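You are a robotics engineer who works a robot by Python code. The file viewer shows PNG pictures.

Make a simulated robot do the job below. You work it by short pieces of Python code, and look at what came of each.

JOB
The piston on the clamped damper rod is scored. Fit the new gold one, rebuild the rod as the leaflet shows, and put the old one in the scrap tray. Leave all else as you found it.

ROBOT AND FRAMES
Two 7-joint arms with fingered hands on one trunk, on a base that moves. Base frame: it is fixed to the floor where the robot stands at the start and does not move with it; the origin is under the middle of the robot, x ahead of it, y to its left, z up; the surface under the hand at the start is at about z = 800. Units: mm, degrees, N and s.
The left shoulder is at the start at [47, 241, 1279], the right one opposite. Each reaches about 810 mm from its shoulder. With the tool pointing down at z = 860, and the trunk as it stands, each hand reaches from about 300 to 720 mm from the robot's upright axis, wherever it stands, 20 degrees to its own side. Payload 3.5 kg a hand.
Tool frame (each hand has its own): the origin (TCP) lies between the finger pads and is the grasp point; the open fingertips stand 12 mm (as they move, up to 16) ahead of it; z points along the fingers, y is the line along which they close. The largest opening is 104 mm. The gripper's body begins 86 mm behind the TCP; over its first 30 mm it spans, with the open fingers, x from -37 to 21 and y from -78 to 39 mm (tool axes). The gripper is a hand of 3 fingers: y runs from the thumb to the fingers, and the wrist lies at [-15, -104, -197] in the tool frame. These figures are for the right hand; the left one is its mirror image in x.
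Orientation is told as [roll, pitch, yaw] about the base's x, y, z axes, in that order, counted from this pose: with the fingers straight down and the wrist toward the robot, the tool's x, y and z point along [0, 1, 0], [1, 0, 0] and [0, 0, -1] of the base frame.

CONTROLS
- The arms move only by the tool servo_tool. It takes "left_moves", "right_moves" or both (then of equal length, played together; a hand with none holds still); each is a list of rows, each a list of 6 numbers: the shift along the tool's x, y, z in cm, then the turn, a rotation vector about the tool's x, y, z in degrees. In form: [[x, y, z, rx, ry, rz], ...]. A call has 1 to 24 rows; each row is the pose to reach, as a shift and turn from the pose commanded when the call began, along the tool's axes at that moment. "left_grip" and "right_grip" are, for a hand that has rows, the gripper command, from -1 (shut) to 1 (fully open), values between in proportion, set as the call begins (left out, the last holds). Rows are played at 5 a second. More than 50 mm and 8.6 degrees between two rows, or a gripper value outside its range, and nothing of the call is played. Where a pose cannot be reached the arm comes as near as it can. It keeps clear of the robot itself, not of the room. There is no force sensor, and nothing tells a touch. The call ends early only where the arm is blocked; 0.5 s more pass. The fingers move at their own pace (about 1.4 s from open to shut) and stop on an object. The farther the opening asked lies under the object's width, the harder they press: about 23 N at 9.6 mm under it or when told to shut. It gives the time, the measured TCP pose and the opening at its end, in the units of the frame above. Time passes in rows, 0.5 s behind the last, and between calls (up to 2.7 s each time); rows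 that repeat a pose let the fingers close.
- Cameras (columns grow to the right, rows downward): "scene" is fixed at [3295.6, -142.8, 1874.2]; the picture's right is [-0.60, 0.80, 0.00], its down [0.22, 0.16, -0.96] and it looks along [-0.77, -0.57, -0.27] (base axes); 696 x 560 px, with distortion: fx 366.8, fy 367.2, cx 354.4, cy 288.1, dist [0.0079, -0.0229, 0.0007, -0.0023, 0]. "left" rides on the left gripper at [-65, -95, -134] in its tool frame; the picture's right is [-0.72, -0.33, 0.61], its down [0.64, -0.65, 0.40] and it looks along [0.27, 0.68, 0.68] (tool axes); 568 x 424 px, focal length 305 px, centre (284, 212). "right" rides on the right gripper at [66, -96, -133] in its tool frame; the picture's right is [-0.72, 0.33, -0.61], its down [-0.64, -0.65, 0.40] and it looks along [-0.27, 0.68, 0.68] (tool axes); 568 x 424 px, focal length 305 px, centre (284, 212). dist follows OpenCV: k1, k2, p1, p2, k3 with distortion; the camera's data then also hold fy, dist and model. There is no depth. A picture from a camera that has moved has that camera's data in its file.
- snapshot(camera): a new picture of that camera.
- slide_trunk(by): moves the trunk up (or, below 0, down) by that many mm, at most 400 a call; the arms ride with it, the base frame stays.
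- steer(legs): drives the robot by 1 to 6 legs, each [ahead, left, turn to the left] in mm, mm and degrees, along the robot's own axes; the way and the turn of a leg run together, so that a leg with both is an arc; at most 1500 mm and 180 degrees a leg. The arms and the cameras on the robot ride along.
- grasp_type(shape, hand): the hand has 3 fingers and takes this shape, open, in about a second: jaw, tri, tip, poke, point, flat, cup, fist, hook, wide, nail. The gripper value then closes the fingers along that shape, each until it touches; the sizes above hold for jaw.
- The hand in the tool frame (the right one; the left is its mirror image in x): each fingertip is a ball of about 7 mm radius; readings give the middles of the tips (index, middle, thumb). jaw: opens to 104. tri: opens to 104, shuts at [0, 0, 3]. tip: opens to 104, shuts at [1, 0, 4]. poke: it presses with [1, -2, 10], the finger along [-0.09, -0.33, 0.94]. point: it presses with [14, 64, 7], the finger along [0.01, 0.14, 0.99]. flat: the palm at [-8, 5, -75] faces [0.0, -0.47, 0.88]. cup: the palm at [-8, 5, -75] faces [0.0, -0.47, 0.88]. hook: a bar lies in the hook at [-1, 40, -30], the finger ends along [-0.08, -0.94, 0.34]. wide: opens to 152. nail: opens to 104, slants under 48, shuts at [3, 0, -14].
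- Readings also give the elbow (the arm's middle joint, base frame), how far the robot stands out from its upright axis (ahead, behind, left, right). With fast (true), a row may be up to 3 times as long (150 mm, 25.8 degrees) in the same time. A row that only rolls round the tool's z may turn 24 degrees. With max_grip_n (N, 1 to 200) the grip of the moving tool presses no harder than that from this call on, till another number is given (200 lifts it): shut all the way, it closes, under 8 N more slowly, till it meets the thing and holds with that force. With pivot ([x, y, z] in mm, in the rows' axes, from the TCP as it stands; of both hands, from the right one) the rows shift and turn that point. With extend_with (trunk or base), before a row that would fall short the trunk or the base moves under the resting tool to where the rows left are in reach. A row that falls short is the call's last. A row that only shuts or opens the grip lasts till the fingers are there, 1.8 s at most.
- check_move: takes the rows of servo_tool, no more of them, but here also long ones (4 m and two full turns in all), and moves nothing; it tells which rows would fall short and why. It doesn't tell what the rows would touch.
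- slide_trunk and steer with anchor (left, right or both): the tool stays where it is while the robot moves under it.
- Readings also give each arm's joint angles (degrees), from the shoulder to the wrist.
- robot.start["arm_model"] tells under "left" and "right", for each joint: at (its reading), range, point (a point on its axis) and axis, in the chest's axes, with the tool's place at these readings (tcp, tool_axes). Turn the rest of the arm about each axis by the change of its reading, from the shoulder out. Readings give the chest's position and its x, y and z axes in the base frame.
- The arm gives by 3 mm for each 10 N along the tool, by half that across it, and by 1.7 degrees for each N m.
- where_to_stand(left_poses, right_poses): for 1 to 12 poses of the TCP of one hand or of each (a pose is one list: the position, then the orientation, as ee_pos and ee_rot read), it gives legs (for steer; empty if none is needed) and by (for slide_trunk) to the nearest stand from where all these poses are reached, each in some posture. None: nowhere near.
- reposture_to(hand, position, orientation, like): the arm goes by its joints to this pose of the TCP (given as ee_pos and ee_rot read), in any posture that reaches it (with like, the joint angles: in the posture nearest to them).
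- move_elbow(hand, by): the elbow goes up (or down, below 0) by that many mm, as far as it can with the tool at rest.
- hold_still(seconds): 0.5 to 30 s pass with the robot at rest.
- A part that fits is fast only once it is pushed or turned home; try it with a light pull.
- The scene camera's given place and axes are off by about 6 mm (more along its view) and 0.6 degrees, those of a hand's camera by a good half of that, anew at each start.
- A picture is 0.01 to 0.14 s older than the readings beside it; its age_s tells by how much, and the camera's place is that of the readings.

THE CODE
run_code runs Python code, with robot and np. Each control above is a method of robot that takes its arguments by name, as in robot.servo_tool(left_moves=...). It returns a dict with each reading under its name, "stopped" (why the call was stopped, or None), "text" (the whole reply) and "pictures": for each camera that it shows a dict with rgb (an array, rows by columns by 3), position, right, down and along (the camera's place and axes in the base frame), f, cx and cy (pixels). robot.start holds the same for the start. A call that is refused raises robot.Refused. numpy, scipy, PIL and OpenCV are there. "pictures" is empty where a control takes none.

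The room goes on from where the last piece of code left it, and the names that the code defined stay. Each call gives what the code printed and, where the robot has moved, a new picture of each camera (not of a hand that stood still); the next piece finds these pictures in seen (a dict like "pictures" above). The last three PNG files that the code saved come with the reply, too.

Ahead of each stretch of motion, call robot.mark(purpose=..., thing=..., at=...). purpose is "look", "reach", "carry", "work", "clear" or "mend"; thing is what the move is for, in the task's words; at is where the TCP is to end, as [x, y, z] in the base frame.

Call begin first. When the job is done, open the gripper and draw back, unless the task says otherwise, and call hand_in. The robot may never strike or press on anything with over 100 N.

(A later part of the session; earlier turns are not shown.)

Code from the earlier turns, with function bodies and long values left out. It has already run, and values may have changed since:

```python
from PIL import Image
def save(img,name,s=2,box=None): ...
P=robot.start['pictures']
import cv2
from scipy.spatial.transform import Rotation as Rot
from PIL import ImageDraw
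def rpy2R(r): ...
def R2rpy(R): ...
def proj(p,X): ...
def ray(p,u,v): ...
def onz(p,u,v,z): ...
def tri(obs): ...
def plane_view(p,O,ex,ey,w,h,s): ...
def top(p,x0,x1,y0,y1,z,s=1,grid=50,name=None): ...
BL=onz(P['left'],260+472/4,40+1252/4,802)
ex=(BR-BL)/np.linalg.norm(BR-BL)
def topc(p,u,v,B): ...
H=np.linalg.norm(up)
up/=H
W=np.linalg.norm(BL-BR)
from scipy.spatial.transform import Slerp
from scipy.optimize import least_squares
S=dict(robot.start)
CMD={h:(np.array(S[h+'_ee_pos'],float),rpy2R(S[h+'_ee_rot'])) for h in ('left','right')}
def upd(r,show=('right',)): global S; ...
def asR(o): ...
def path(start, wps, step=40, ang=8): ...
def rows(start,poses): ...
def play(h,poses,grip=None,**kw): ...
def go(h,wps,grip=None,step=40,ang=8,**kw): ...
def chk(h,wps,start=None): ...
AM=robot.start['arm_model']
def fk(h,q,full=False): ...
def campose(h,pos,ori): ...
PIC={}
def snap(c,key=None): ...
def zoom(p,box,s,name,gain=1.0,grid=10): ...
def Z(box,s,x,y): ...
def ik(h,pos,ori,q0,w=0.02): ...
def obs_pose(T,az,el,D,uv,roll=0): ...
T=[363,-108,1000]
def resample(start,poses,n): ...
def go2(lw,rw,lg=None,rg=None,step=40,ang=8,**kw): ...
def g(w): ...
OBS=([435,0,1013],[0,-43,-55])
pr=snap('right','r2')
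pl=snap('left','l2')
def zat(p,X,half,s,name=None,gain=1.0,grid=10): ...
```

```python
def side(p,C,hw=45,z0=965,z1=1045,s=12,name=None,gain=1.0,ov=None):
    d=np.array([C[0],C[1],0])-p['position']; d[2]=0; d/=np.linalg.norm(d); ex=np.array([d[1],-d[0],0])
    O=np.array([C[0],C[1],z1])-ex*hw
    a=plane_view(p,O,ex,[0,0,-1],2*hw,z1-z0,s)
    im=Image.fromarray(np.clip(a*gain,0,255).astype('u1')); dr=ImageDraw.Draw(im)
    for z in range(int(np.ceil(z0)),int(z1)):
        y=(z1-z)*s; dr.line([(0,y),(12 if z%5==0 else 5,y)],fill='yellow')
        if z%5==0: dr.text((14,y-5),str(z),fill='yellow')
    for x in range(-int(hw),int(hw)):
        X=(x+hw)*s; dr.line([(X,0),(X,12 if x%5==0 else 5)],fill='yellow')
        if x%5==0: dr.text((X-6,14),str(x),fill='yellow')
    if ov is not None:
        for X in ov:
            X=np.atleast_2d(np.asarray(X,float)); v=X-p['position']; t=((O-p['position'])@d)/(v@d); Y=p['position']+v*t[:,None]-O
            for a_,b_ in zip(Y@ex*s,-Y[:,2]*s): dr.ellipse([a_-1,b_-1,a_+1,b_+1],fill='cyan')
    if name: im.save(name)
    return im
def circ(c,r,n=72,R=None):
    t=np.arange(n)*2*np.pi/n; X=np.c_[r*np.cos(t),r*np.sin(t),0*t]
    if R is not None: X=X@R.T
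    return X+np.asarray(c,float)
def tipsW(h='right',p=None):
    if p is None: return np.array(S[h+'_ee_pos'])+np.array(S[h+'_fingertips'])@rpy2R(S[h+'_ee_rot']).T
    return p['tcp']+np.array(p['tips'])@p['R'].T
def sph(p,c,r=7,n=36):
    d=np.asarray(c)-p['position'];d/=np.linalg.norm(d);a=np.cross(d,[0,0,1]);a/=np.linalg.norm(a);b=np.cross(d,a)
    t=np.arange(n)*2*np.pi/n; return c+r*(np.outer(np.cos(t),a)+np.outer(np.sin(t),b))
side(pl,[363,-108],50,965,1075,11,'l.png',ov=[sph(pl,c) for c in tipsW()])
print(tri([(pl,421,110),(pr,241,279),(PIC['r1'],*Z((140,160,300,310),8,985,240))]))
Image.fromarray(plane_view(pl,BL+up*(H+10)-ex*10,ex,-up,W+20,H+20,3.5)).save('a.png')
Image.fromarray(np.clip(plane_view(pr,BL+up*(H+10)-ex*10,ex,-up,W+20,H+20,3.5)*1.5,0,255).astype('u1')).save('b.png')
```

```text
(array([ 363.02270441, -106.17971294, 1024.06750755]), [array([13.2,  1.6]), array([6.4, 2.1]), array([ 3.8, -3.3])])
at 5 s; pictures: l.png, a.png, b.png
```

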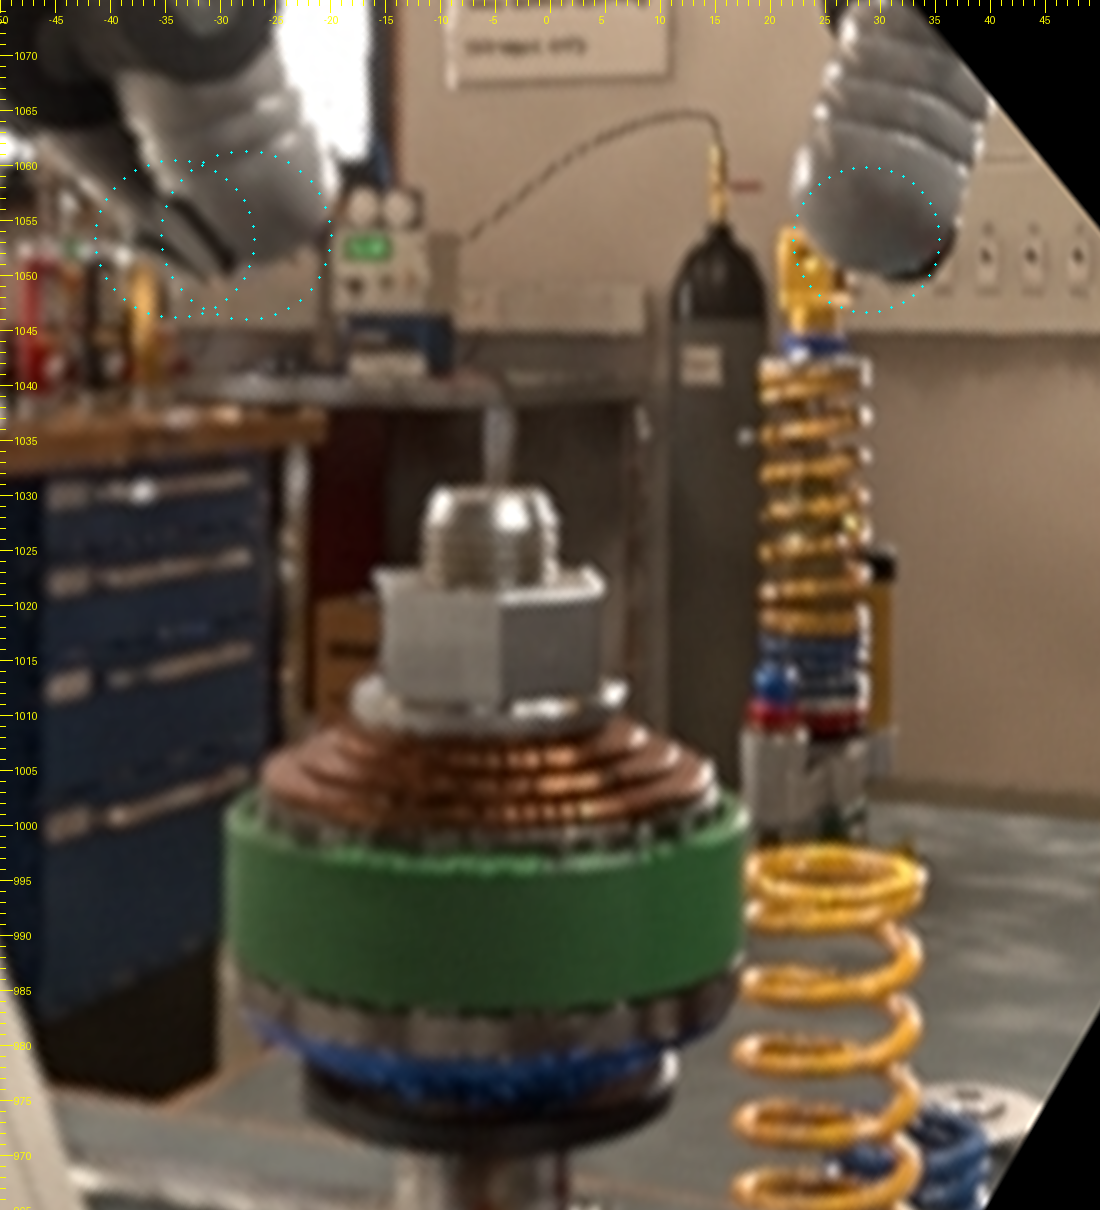

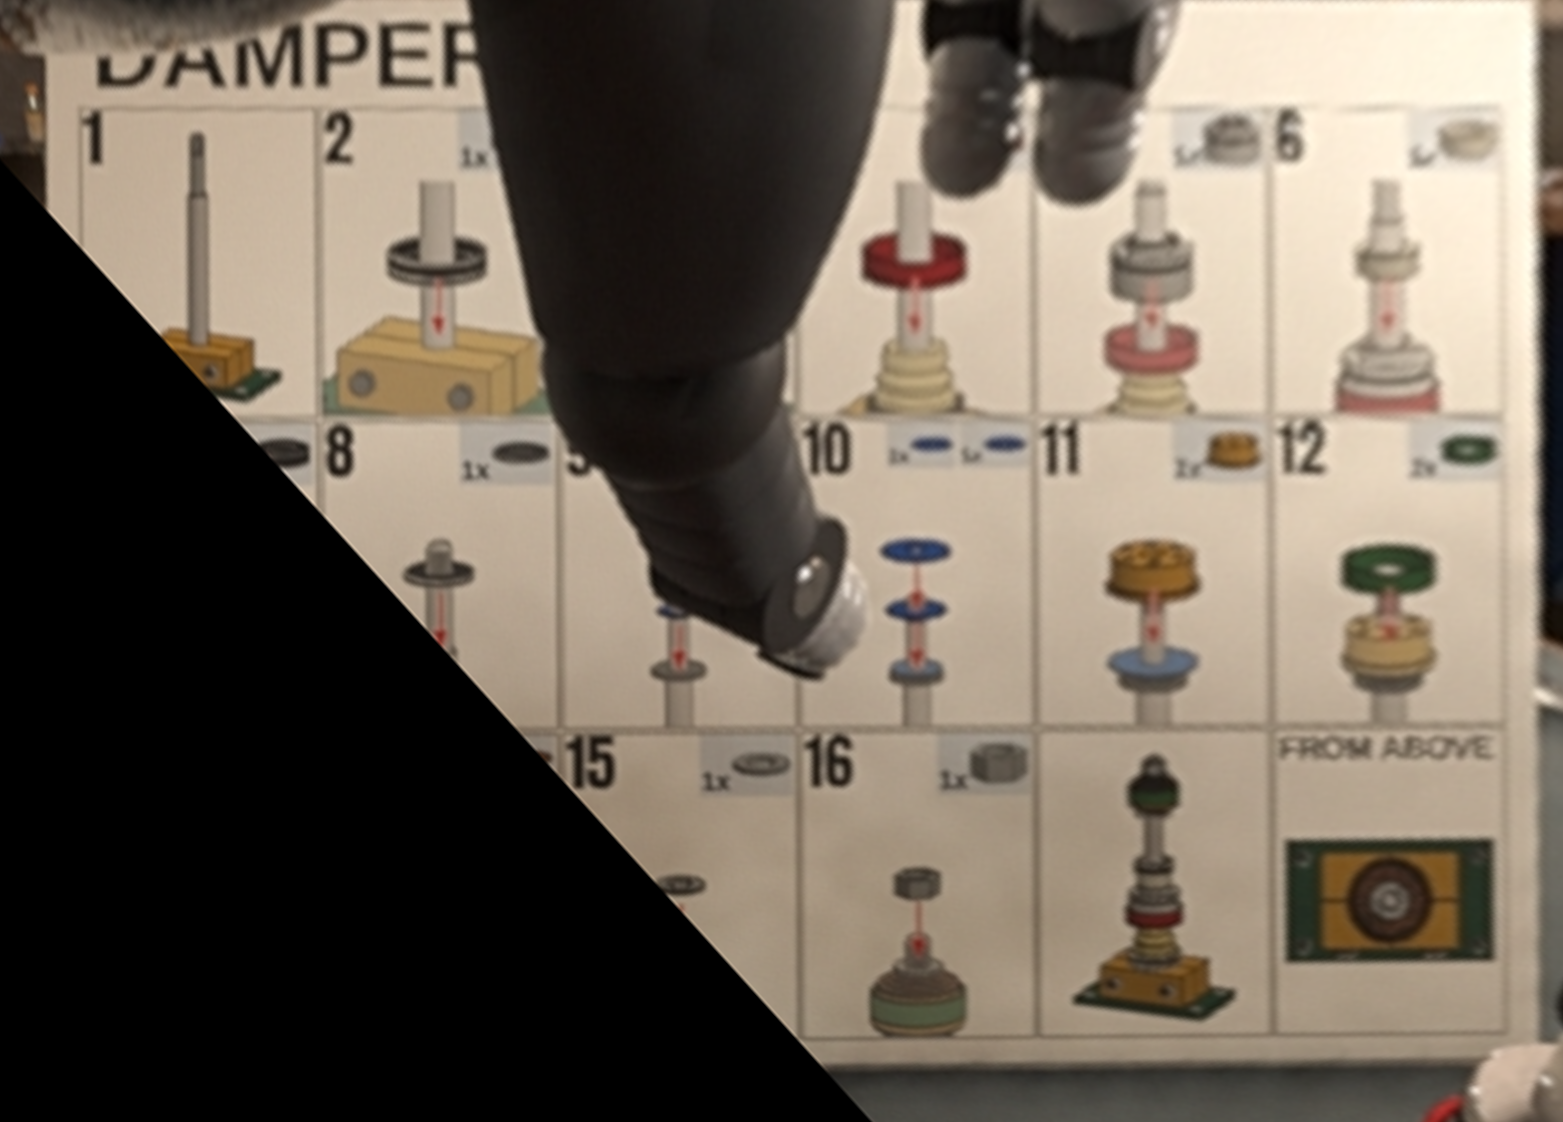

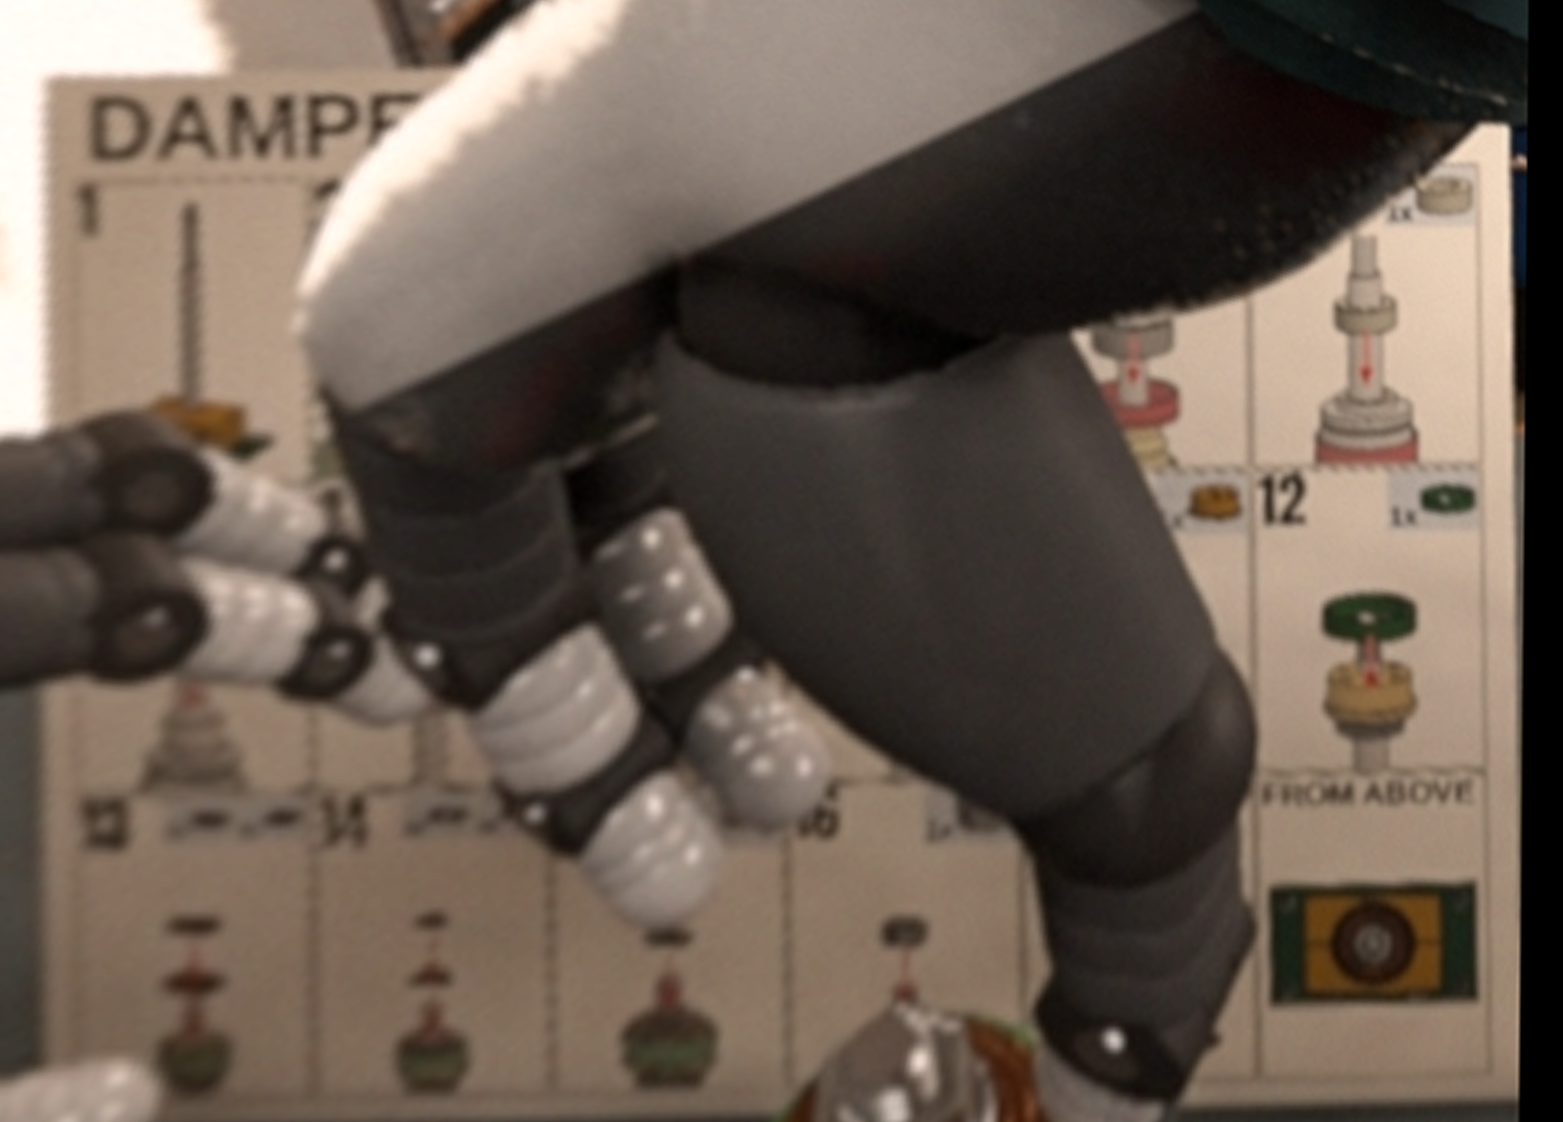

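```python
PIC['l0']=dict(P['left']); PIC['l0']['tcp']=np.array(robot.start['left_ee_pos']); PIC['l0']['R']=rpy2R([0,0,0])
O=BL+up*(H+10)-ex*10; s=3.5
RV={k:plane_view(PIC[k],O,ex,-up,W+20,H+20,s) for k in ('l0','l2','r0','r1','r2')}
Image.fromarray(np.clip(RV['r1']*1.4,0,255).astype('u1')).save('a.png')
def gray(a,sg=2.5):
    a=cv2.GaussianBlur(a.astype('f4').mean(2),(0,0),sg); return a/(cv2.GaussianBlur(a,(0,0),25)+1)
G={k:gray(v) for k,v in RV.items()}
feats=[]
for ref in ('l2','l0'):
    pts=cv2.goodFeaturesToTrack(G[ref],150,0.05,55,blockSize=25)[:,0]
    for x,y in pts.astype(int):
        hw=38
        if x<hw+60 or y<hw+20 or x>G[ref].shape[1]-hw-20 or y>G[ref].shape[0]-hw-50: continue
        if RV[ref][y-hw:y+hw,x-hw:x+hw].mean()<120 or RV[ref][y-hw:y+hw,x-hw:x+hw].sum(2).min()==0: continue
        T=G[ref][y-hw:y+hw+1,x-hw:x+hw+1]; ob={ref:(x,y)}
        for k in G:
            if k==ref: continue
            x0,y0=max(0,x-hw-45),max(0,y-hw-(100 if k[0]=='r' else 50)); sub=G[k][y0:y+hw+100,x0:x+hw+45]
            m=cv2.matchTemplate(sub,T,cv2.TM_CCOEFF_NORMED); _,mx,_,(i,j)=cv2.minMaxLoc(m)
            if mx>0.9 and 0<i<m.shape[1]-1 and 0<j<m.shape[0]-1:
                di=(m[j,i-1]-m[j,i+1])/(2*(m[j,i-1]-2*m[j,i]+m[j,i+1])); dj=(m[j-1,i]-m[j+1,i])/(2*(m[j-1,i]-2*m[j,i]+m[j+1,i]))
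                ob[k]=(x0+i+di+hw,y0+j+dj+hw)
        if len(ob)>=2: feats.append({k:proj(PIC[k],O+ex*a/s-up*b/s)[0] for k,(a,b) in ob.items()})
print(len(feats),{k:sum(k in f for f in feats) for k in G})
im=[zoom(PIC['r2'],(100,260,200,424),7,'b.png',2.0)]
```

```text
102 {'l0': 93, 'l2': 81, 'r0': 54, 'r1': 15, 'r2': 26}
at 5 s; pictures: a.png, b.png
```

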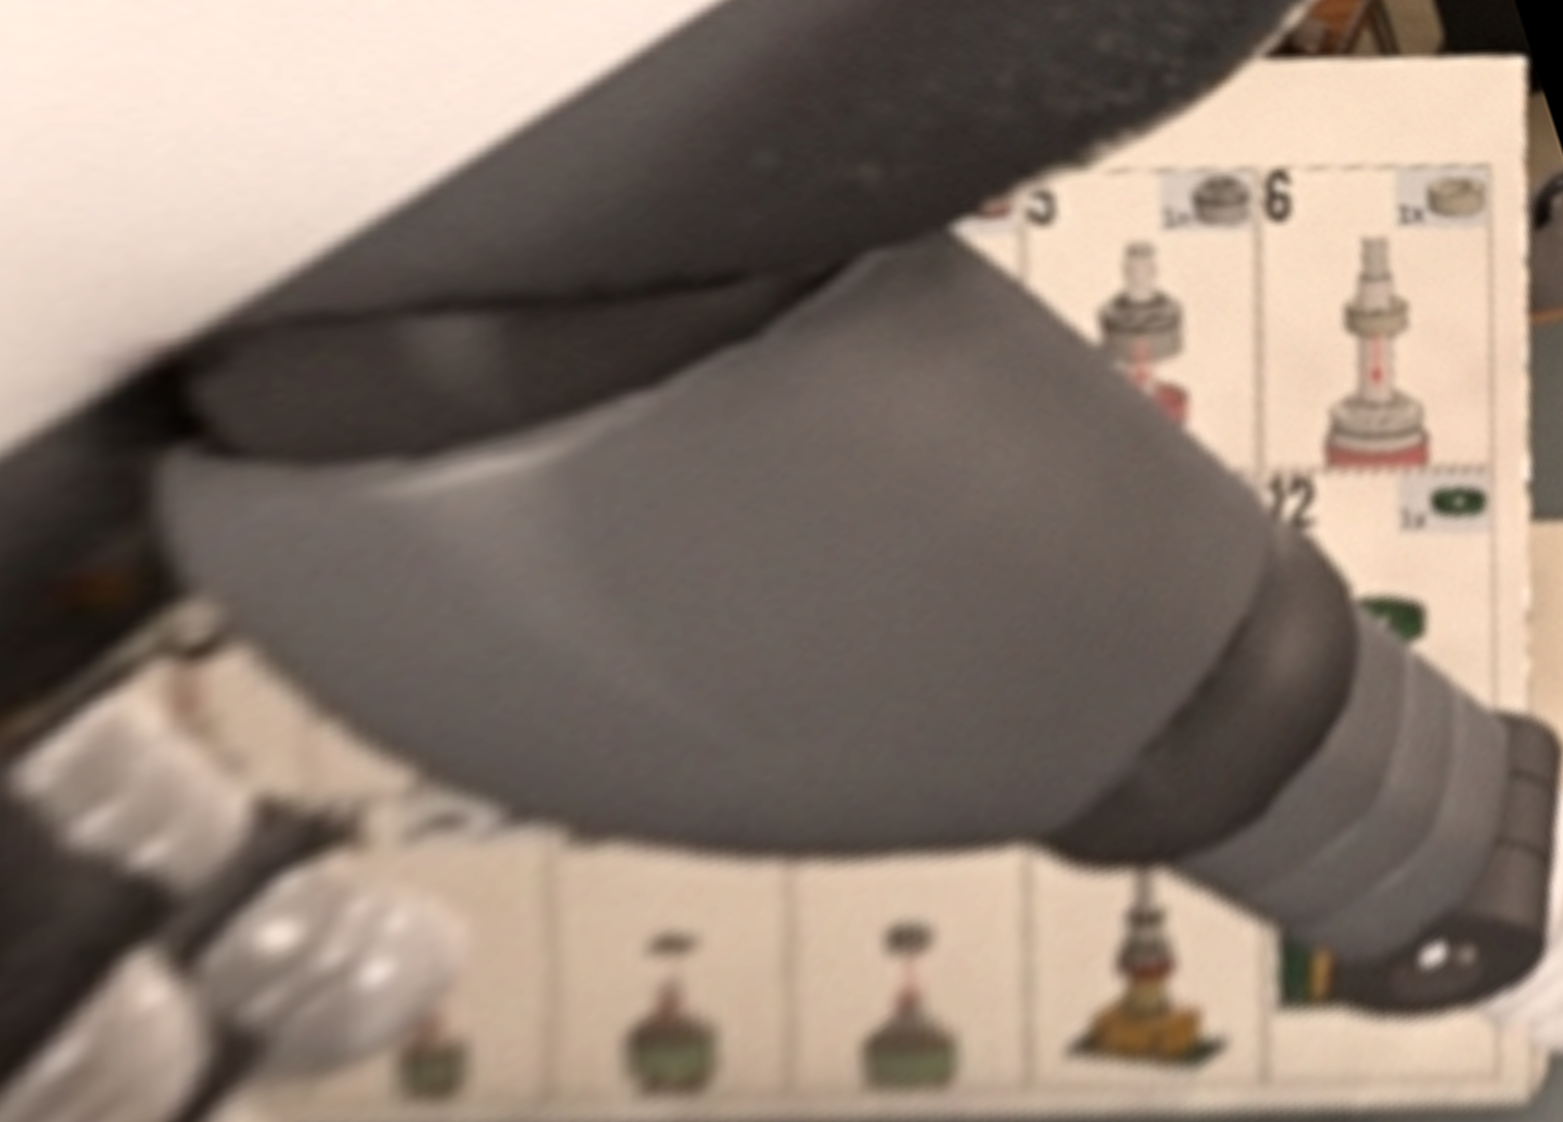

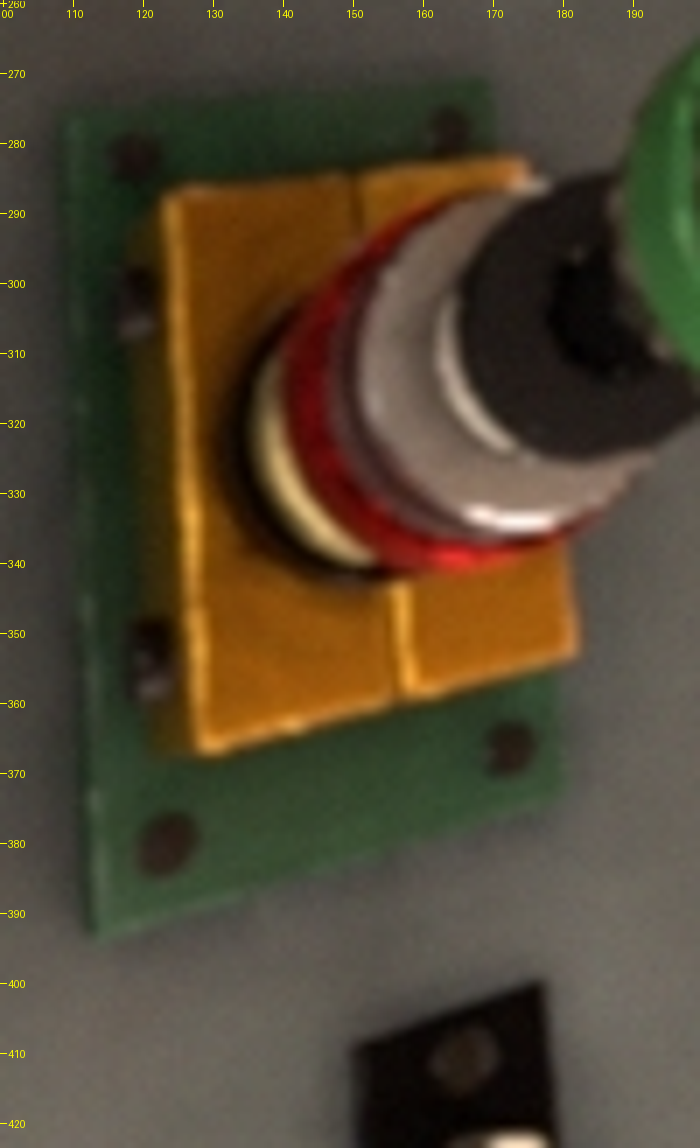

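```python
b1=(140,160,300,310);b2=(100,260,200,424);b3=(0,250,200,424);b0=(0,290,200,424)
man=[{'r1':Z(b1,8,163,848),'r2':Z(b2,7,167,843)},{'r1':Z(b1,8,393,984),'r2':Z(b2,7,511,746)},
{'r1':Z(b1,8,233,748),'r2':Z(b2,7,200,752)},{'r1':Z(b1,8,490,900),'r2':Z(b2,7,580,655)},{'r1':Z(b1,8,415,442),'r2':Z(b2,7,167,192)},
{'r1':Z(b3,6,1017,320),'r2':Z(b2,7,465,1058)},{'r1':Z(b3,6,975,277),'r2':Z(b2,7,352,1047)},{'r1':Z(b3,6,1076,329),'r2':Z(b2,7,545,980)},
{'r1':Z(b3,6,845,683),'r0':Z(b0,6,97,218)}]
NOM={}
for h,k in (('right','r2'),('left','l2')):
    p=PIC[k]; NOM[h]=(p['R'].T@(p['position']-p['tcp']), p['R'].T@np.c_[p['right'],p['down'],p['along']])
for k,p in PIC.items(): print(k,np.round(p['R'].T@(p['position']-p['tcp']),2),np.round(p['R'].T@p['along'],4))
CAL={'right':np.zeros(6),'left':np.zeros(6)}
def cal(p,h,x=None):
    x=CAL[h] if x is None else x
    q=dict(p); raw=p.get('raw',(p['position'],np.c_[p['right'],p['down'],p['along']])); q['raw']=raw
    M=raw[1]@Rot.from_rotvec(np.radians(x[3:])).as_matrix()
    q['position']=raw[0]+p['R']@x[:3]; q['right'],q['down'],q['along']=M.T; return q
hn=lambda k:'right' if k[0]=='r' else 'left'
def ba(FE,extra=None,x0=None,nex=0):
    def cams(x): return {k:cal(PIC[k],hn(k),x[:6] if k[0]=='r' else x[6:12]) for k in PIC}
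    def res(x):
        C=cams(x); out=[]
        for f in FE:
            A=np.zeros((3,3));b=np.zeros(3)
            for k,uv in f.items():
                d=ray(C[k],*uv);M=np.eye(3)-np.outer(d,d);A+=M;b+=M@C[k]['position']
            X=np.linalg.solve(A,b)
            for k,uv in f.items(): out+=list(proj(C[k],X)[0]-uv)
        out=np.array(out)/0.4
        pri=np.r_[x[:3]/3,x[3:6]/.35,x[6:9]/3,x[9:12]/.35]
        return np.r_[out,pri,extra(C,x[12:]) if extra else []]
    s_=least_squares(res,x0,loss='soft_l1',x_scale='jac'); return s_
s_=ba(feats+man,x0=np.zeros(12)); print(np.round(s_.x,2),np.median(abs(s_.fun))*.4,np.percentile(abs(s_.fun),90)*.4)
print(np.round(np.sqrt(np.diag(np.linalg.inv(s_.jac.T@s_.jac))),2))
CAL['right']=s_.x[:6];CAL['left']=s_.x[6:]
C={k:cal(PIC[k],hn(k)) for k in PIC}
for f in man: print(tri([(C[k],*uv) for k,uv in f.items()]))
print(tri([(C['l2'],421,110),(C['r2'],241,279),(C['r1'],*Z(b1,8,985,240))]))
```

```text
r1 [  65.21  -95.9  -133.65] [-0.2694  0.6847  0.6772]
r0 [  65.5  -95.7 -132.2] [-0.2678  0.6841  0.6785]
r2 [  65.33  -96.52 -133.78] [-0.2683  0.6839  0.6784]
l2 [ -65.21  -95.22 -135.85] [0.2682 0.6843 0.6781]
l0 [ -63.9  -95.7 -135.5] [0.2711 0.6826 0.6787]
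[-3.97 -7.38 -5.73  0.8   0.34  0.15  0.32 -9.76  3.95  0.64 -0.08  0.  ] 0.28025887125755844 4.7373341584240904
[1.18 1.06 1.47 0.19 0.08 0.04 0.96 0.96 1.15 0.17 0.09 0.09]
(array([ 337.27477294, -154.01310718,  811.40804761]), [array([0.1, 0. ]), array([-0.3,  0.1])])
(array([ 388.80065233, -156.9816215 ,  810.0712933 ]), [array([0.2, 0. ]), array([-0.4,  0.2])])
(array([ 335.77561487, -142.88258948,  838.53811807]), [array([0.3, 0.1]), array([-0.6,  0.3])])
(array([ 391.19916888, -146.06068379,  838.63185837]), [array([-0., -0.]), array([-0.,  0.])])
(array([340.03981864, -63.64364953, 836.88674596]), [array([0.5, 0.1]), array([-0.9,  0.3])])
(array([ 374.55614405, -197.60036524,  810.03654343]), [array([0.4, 0.1]), array([-0.6,  0.4])])
(array([ 361.32076031, -190.59528929,  804.07072458]), [array([-0.1, -0. ]), array([ 0.1, -0.1])])
(array([ 389.77138308, -192.33674468,  806.28158766]), [array([0.3, 0.1]), array([-0.5,  0.3])])
(array([ 370.07104928, -283.01271074,  822.75671819]), [array([-0.1, -0.6]), array([ 0.7, -0. ])])
(array([ 365.65223603, -107.27683641, 1021.64360606]), [array([ 1.2, -0.4]), array([ 1.8, -1.4]), array([-0.7,  0.2])])
at 5 s; pictures: none, as the robot has not moved
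```

```python
def clean(FE,C,th):
    out=[]
    for f in FE:
        f=dict(f)
        while len(f)>=2:
            X,e=tri([(C[k],*uv) for k,uv in f.items()]); e=np.linalg.norm(e,axis=1)
            if e.max()<th and abs((X-BL)@np.cross(ex,up))<20: out.append(f);break
            f.pop(list(f)[int(e.argmax())])
    return out
F2=clean(feats,C,1.3); print(len(F2),{k:sum(k in f for f in F2) for k in G})
s_=ba(F2+man,x0=s_.x); print(np.round(s_.x,2),np.median(abs(s_.fun))*.4,np.percentile(abs(s_.fun),90)*.4)
CAL['right']=s_.x[:6];CAL['left']=s_.x[6:]
C={k:cal(PIC[k],hn(k)) for k in PIC}
print(tri([(C['l2'],421,110),(C['r2'],241,279),(C['r1'],*Z(b1,8,985,240))]))
def ovl(p,box,s,ov,name=None,gain=1.0,col='cyan'):
    im=zoom(p,box,s,None,gain); d=ImageDraw.Draw(im)
    for X in ov:
        uv=proj(p,np.atleast_2d(X))[0]
        for u,v in uv:
            a,b=(u+.5-box[0])*s,(v+.5-box[1])*s; d.ellipse([a-1,b-1,a+1,b+1],fill=col)
    if name: im.save(name)
    return im
ovl(C['r2'],(180,180,330,350),7,[sph(C['r2'],c) for c in tipsW('right',PIC['r2'])],'r.png',1.6)
side(C['l2'],[365,-107.5],50,965,1075,11,'l.png',ov=[sph(C['l2'],c) for c in tipsW()])
ovl(C['r2'],(200,110,350,210),7,[sph(C['r2'],c) for c in tipsW('left',PIC['l2'])],'a.png',1.6)
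```

```text
89 {'l0': 73, 'l2': 74, 'r0': 34, 'r1': 15, 'r2': 26}
[-0.77 -4.23 -8.42  0.31  0.43  0.19  1.45 -5.76 -0.09  0.14  0.32 -0.27] 0.0559795272635597 0.28468972221602656
(array([ 365.39183292, -105.30135306, 1024.70337191]), [array([3.2, 0. ]), array([ 2.4, -0.6]), array([ 0.2, -0.5])])
at 5 s; pictures: r.png, l.png, a.png
```

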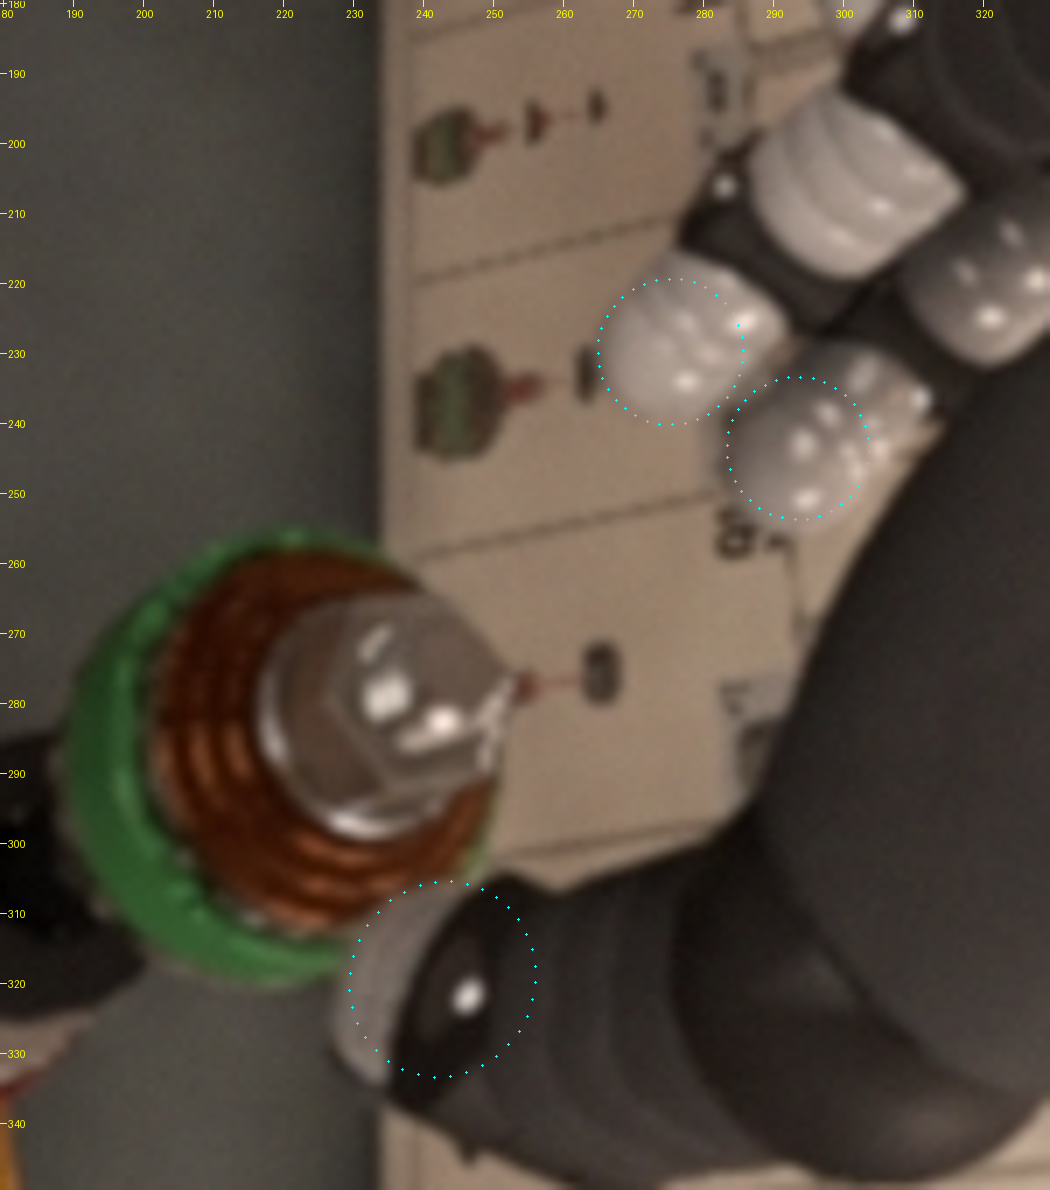

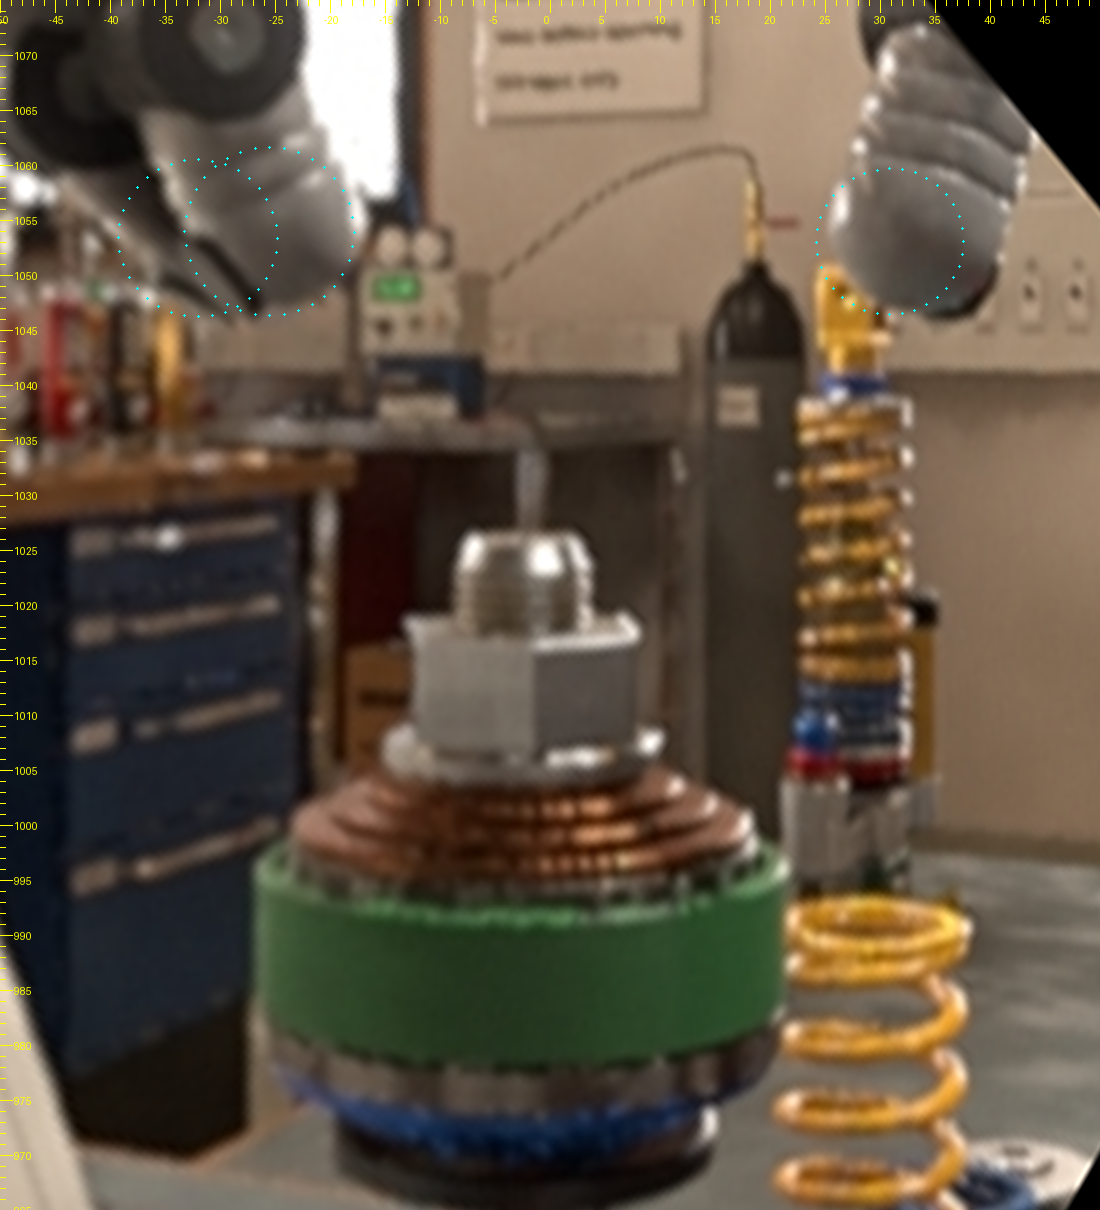

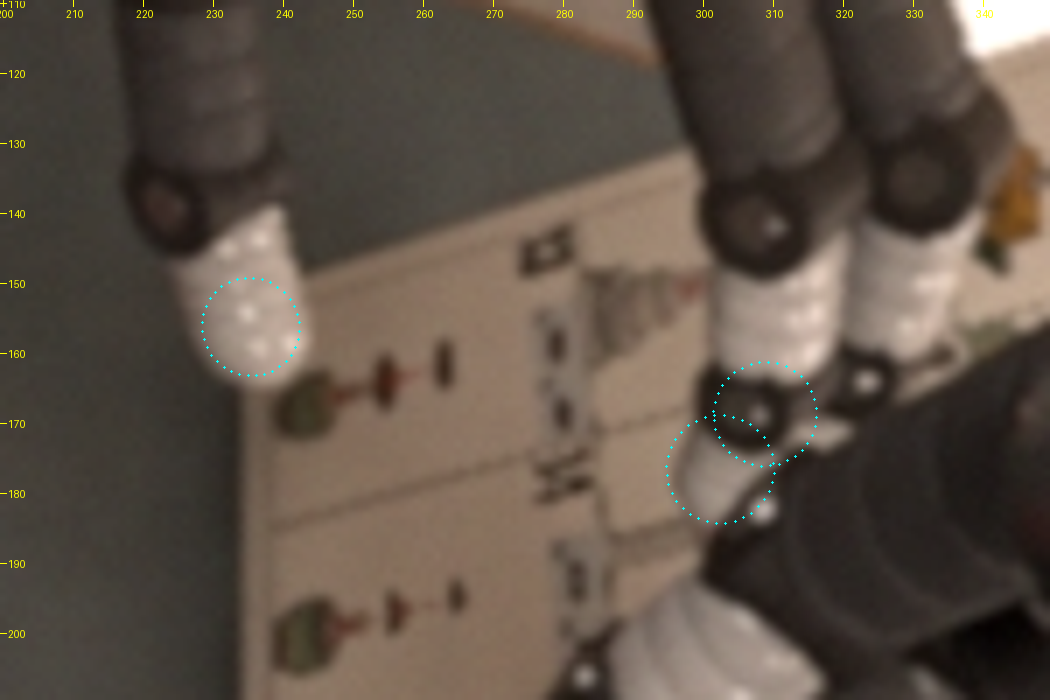

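```python
from scipy.spatial import ConvexHull
def contour(p,X,half,feat,lev=None,up_=4):
    u,v=np.round(proj(p,X)[0]).astype(int); x0,y0=max(u-half,0),max(v-half,0)
    a=p['rgb'][y0:v+half,x0:u+half].astype('f4'); f=cv2.GaussianBlur(feat(a),(0,0),0.6)
    f=cv2.resize(f,None,fx=up_,fy=up_,interpolation=cv2.INTER_CUBIC)
    if lev is None: lev=(np.percentile(f,97)+np.percentile(f,40))/2
    cs,_=cv2.findContours((f>lev).astype('u1'),cv2.RETR_EXTERNAL,cv2.CHAIN_APPROX_NONE)
    c=max(cs,key=cv2.contourArea)[:,0].astype(float)
    hull=cv2.convexHull(c.astype('f4'))
    keep=np.array([cv2.pointPolygonTest(hull,(float(a_),float(b_)),True)<2.0 for a_,b_ in c])
    c=c[keep]; return np.c_[(c[:,0]+.5)/up_-.5+x0,(c[:,1]+.5)/up_-.5+y0]
green=lambda a:(a[...,1]-a[...,0])/(a.sum(2)+30)
def hulld(p,X,pts):
    uv=proj(p,X)[0]; e=ConvexHull(uv).equations; return (pts@e[:,:2].T+e[:,2]).max(1)
BP={k:contour(C[k],[365,-106,990],hf,green)[::8] for k,hf in (('r1',28),('r2',45),('l2',55))}
def cyl(c,r,z0,z1): return np.r_[circ([c[0],c[1],z0],r),circ([c[0],c[1],z1],r)]
def exb(C,y): return np.concatenate([hulld(C[k],cyl(y[:2],y[2],y[3],y[4]),BP[k])/0.6 for k in BP])
s2=ba(F2+man,extra=exb,x0=np.r_[s_.x,365,-106,23.5,983,996]); print(np.round(s2.x,2))
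CAL['right']=s2.x[:6];CAL['left']=s2.x[6:12]
C={k:cal(PIC[k],hn(k)) for k in PIC}
y=s2.x[12:]; print([np.round(np.std(hulld(C[k],cyl(y[:2],y[2],y[3],y[4]),BP[k])),2) for k in BP])
ROD=y[:2].copy()
ov=[cyl(y[:2],y[2],y[3],y[4]),circ([*ROD,1026],5)]
ovl(C['r2'],(180,180,330,350),7,ov+[sph(C['r2'],c) for c in tipsW('right',PIC['r2'])],'r.png',1.6)
side(C['l2'],ROD,50,965,1075,11,'l.png',ov=ov+[sph(C['l2'],c) for c in tipsW()])
top(C['r2'],ROD[0]-30,ROD[0]+30,ROD[1]-30,ROD[1]+30,1017.5,14,grid=10,name='a.png')
```

```text
[ 4.1000e-01 -4.5100e+00 -7.8600e+00  2.9000e-01  5.6000e-01  1.9000e-01
  1.0000e+00 -4.9400e+00 -3.4000e-01 -3.0000e-02  3.5000e-01 -2.6000e-01
  3.6614e+02 -1.0280e+02  2.3040e+01  9.8624e+02  9.9661e+02]
[np.float64(0.4), np.float64(0.41), np.float64(0.88)]
at 5 s; pictures: r.png, l.png, a.png
```

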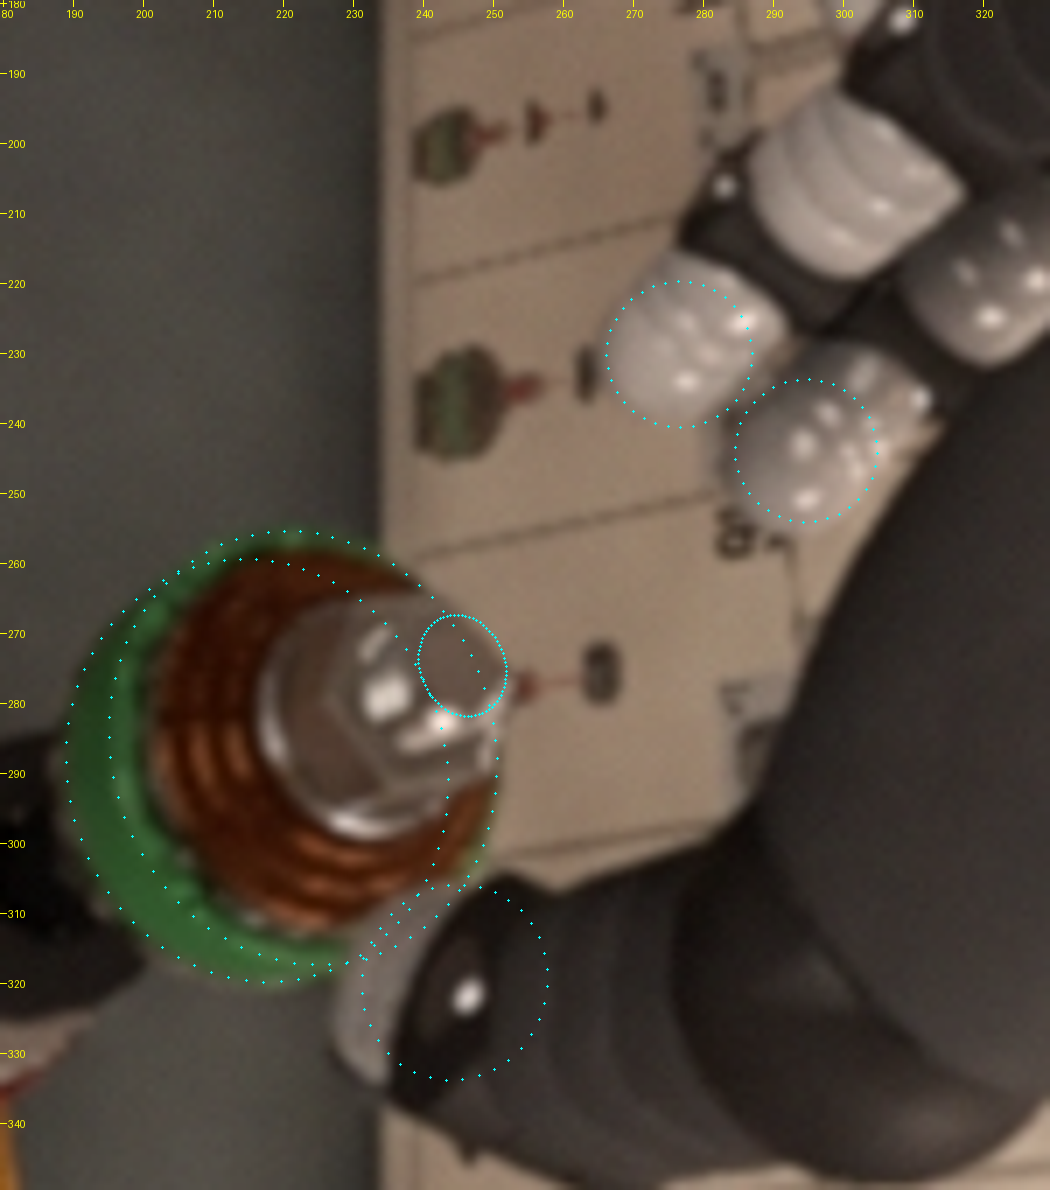

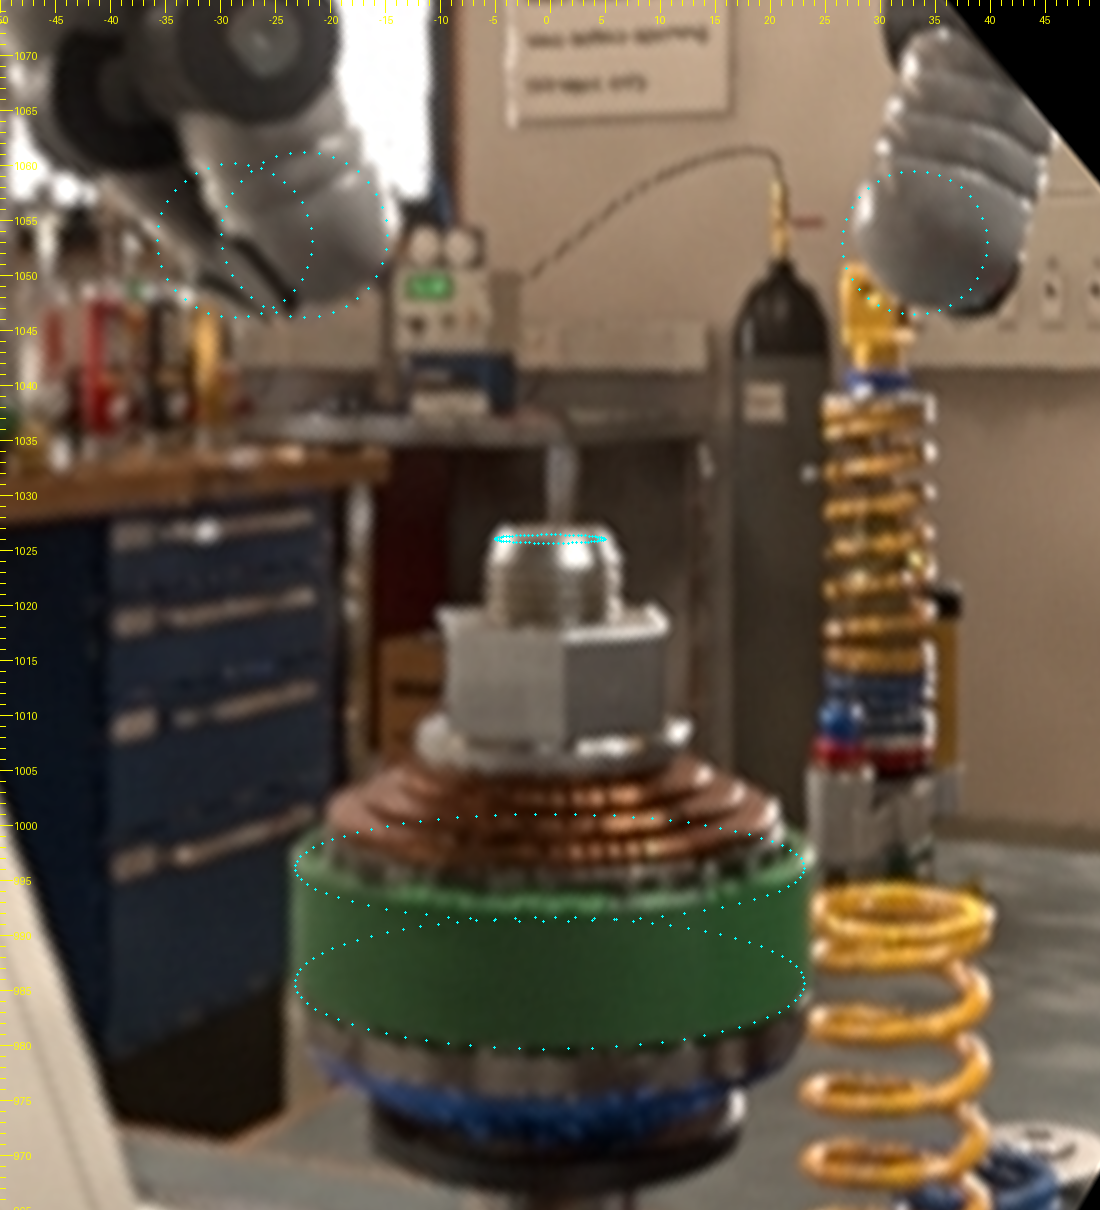

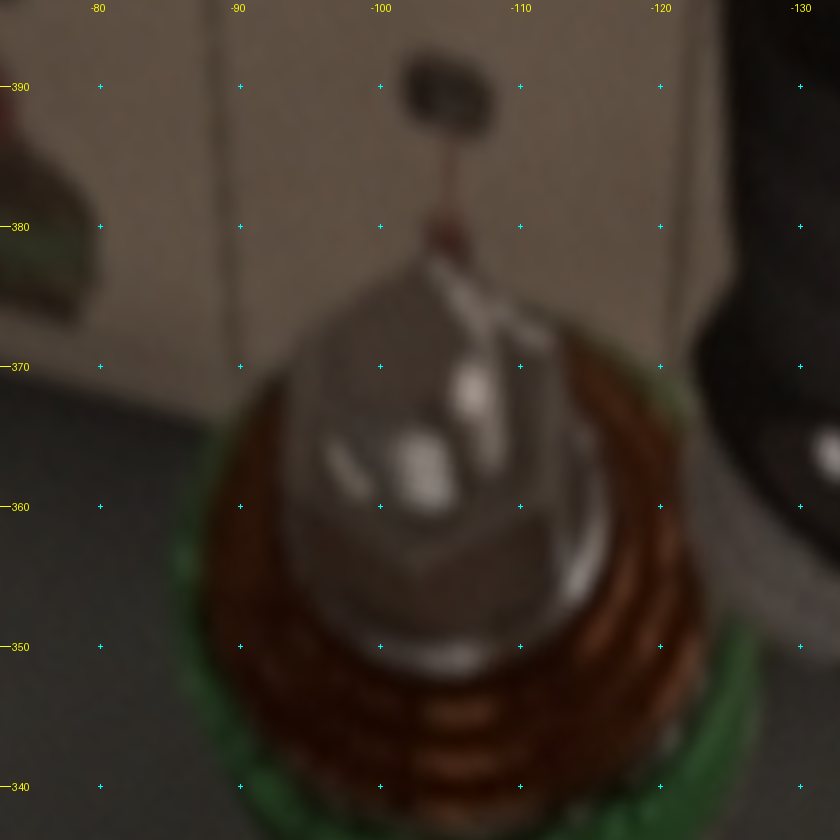

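```python
def at(c,z,yaw,off=(-2.5,0)):
    R=rpy2R([0,0,yaw]); p=np.array([c[0],c[1],z])-R@np.array([off[0],off[1],0]); return (p,[0,0,yaw])
ROD=np.array([366.1,-103.2])
chk('right',[at(ROD,1040,30),at(ROD,1019,27),at(ROD,1022,60),at(ROD,1022,100),at(ROD,1022,147)])
for a in (27,87,147): print(ik('right',*at(ROD,1019,a),S['right_joint angles']))
```

```text
every row is in reach
right fingertips at the last pose, as now bent (base frame): [[334.0, -94.0, 1018.0], [343.0, -79.0, 1018.0], [392.0, -124.0, 1019.0]]
(array([ 38.64445068,  34.51665173, -46.87825284, 140.0262933 ,
        32.44087771, -97.50957907,  41.75231418]), np.float64(0.007075633476675815))
(array([ 42.24763756,  37.0044501 , -38.66345051, 121.38734143,
        76.80031219, -85.85904381, -25.4187879 ]), np.float64(0.014380483839020406))
(array([  53.8356365 ,   21.60104759,  -44.09295503,   96.68617164,
         92.83746865, -115.        ,  -78.36007684]), np.float64(0.02490623848131124))
at 5 s; pictures: scene
```

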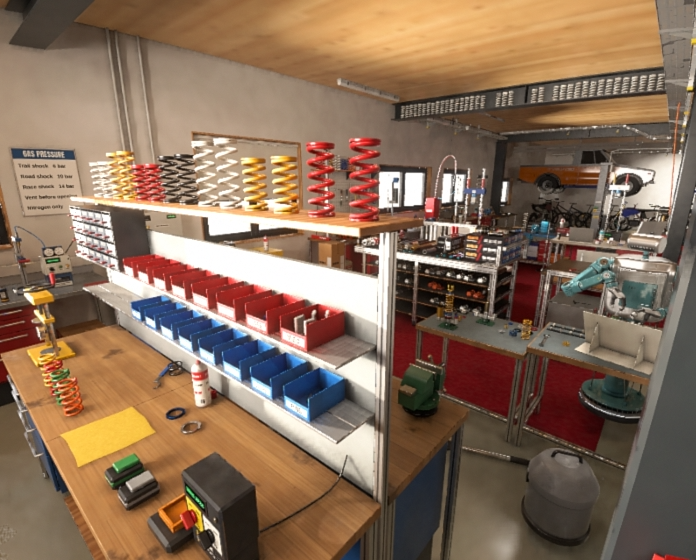

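```python
N=[3]
def look(name='',half=55,ov=(),C_=None,z=1010,left=True,zr=(970,1050)):
    N[0]+=1; n=N[0]; c=ROD if C_ is None else C_
    pr=cal(snap('right','r%d'%n),'right'); out=[pr]
    tw=tipsW()
    u,v=np.round(proj(pr,[c[0],c[1],z])[0]).astype(int)
    ovl(pr,(u-half,v-half,u+half,v+half),int(900/(2*half)),list(ov)+[sph(pr,t,n=18) for t in tw],'r.png',1.7)
    if left:
        pl=cal(snap('left','l%d'%n),'left'); out.append(pl)
        side(pl,c,45,zr[0],zr[1],12,'l.png',ov=list(ov)+[sph(pl,t,n=18) for t in tw])
    print('pic',n,'tcp',S['right_ee_pos'],S['right_ee_rot'],'w',S['right_gripper_width'],'tips',S['right_fingertips'],'\n  world',np.round(tw,1).tolist(),'left',S['left_ee_pos'])
    return out
robot.mark(purpose="reach",thing="nut on the damper rod",at=list(at(ROD,1019.5,27)[0]))
go('right',[at(ROD,1040,27),at(ROD,1019.5,27)+(12,)],grip=g(32))
look()
```

```text
right t 6.2 stop None pos [366.3, -100.2, 1018.8] rot [0.1, 0.0, 27.0] w 30.8 q [39.4, 35.0, -48.0, 140.1, 32.6, -97.0, 42.7]
   err [ 1.3  0.8 -0.7] [ 0.1  0.  -0. ]
pic 4 tcp [366.3, -100.2, 1018.8] [0.1, 0.0, 27.0] w 30.8 tips [[5.8, 23.0, 3.5], [-10.9, 23.1, 3.6], [-0.1, -23.9, 2.8]] 
  world [[384.2, -84.6, 1015.3], [391.8, -99.4, 1015.2], [345.0, -111.1, 1016.0]] left [434.7, 2.8, 1012.5]
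at 6 s; pictures: scene, right, r.png, l.png
```

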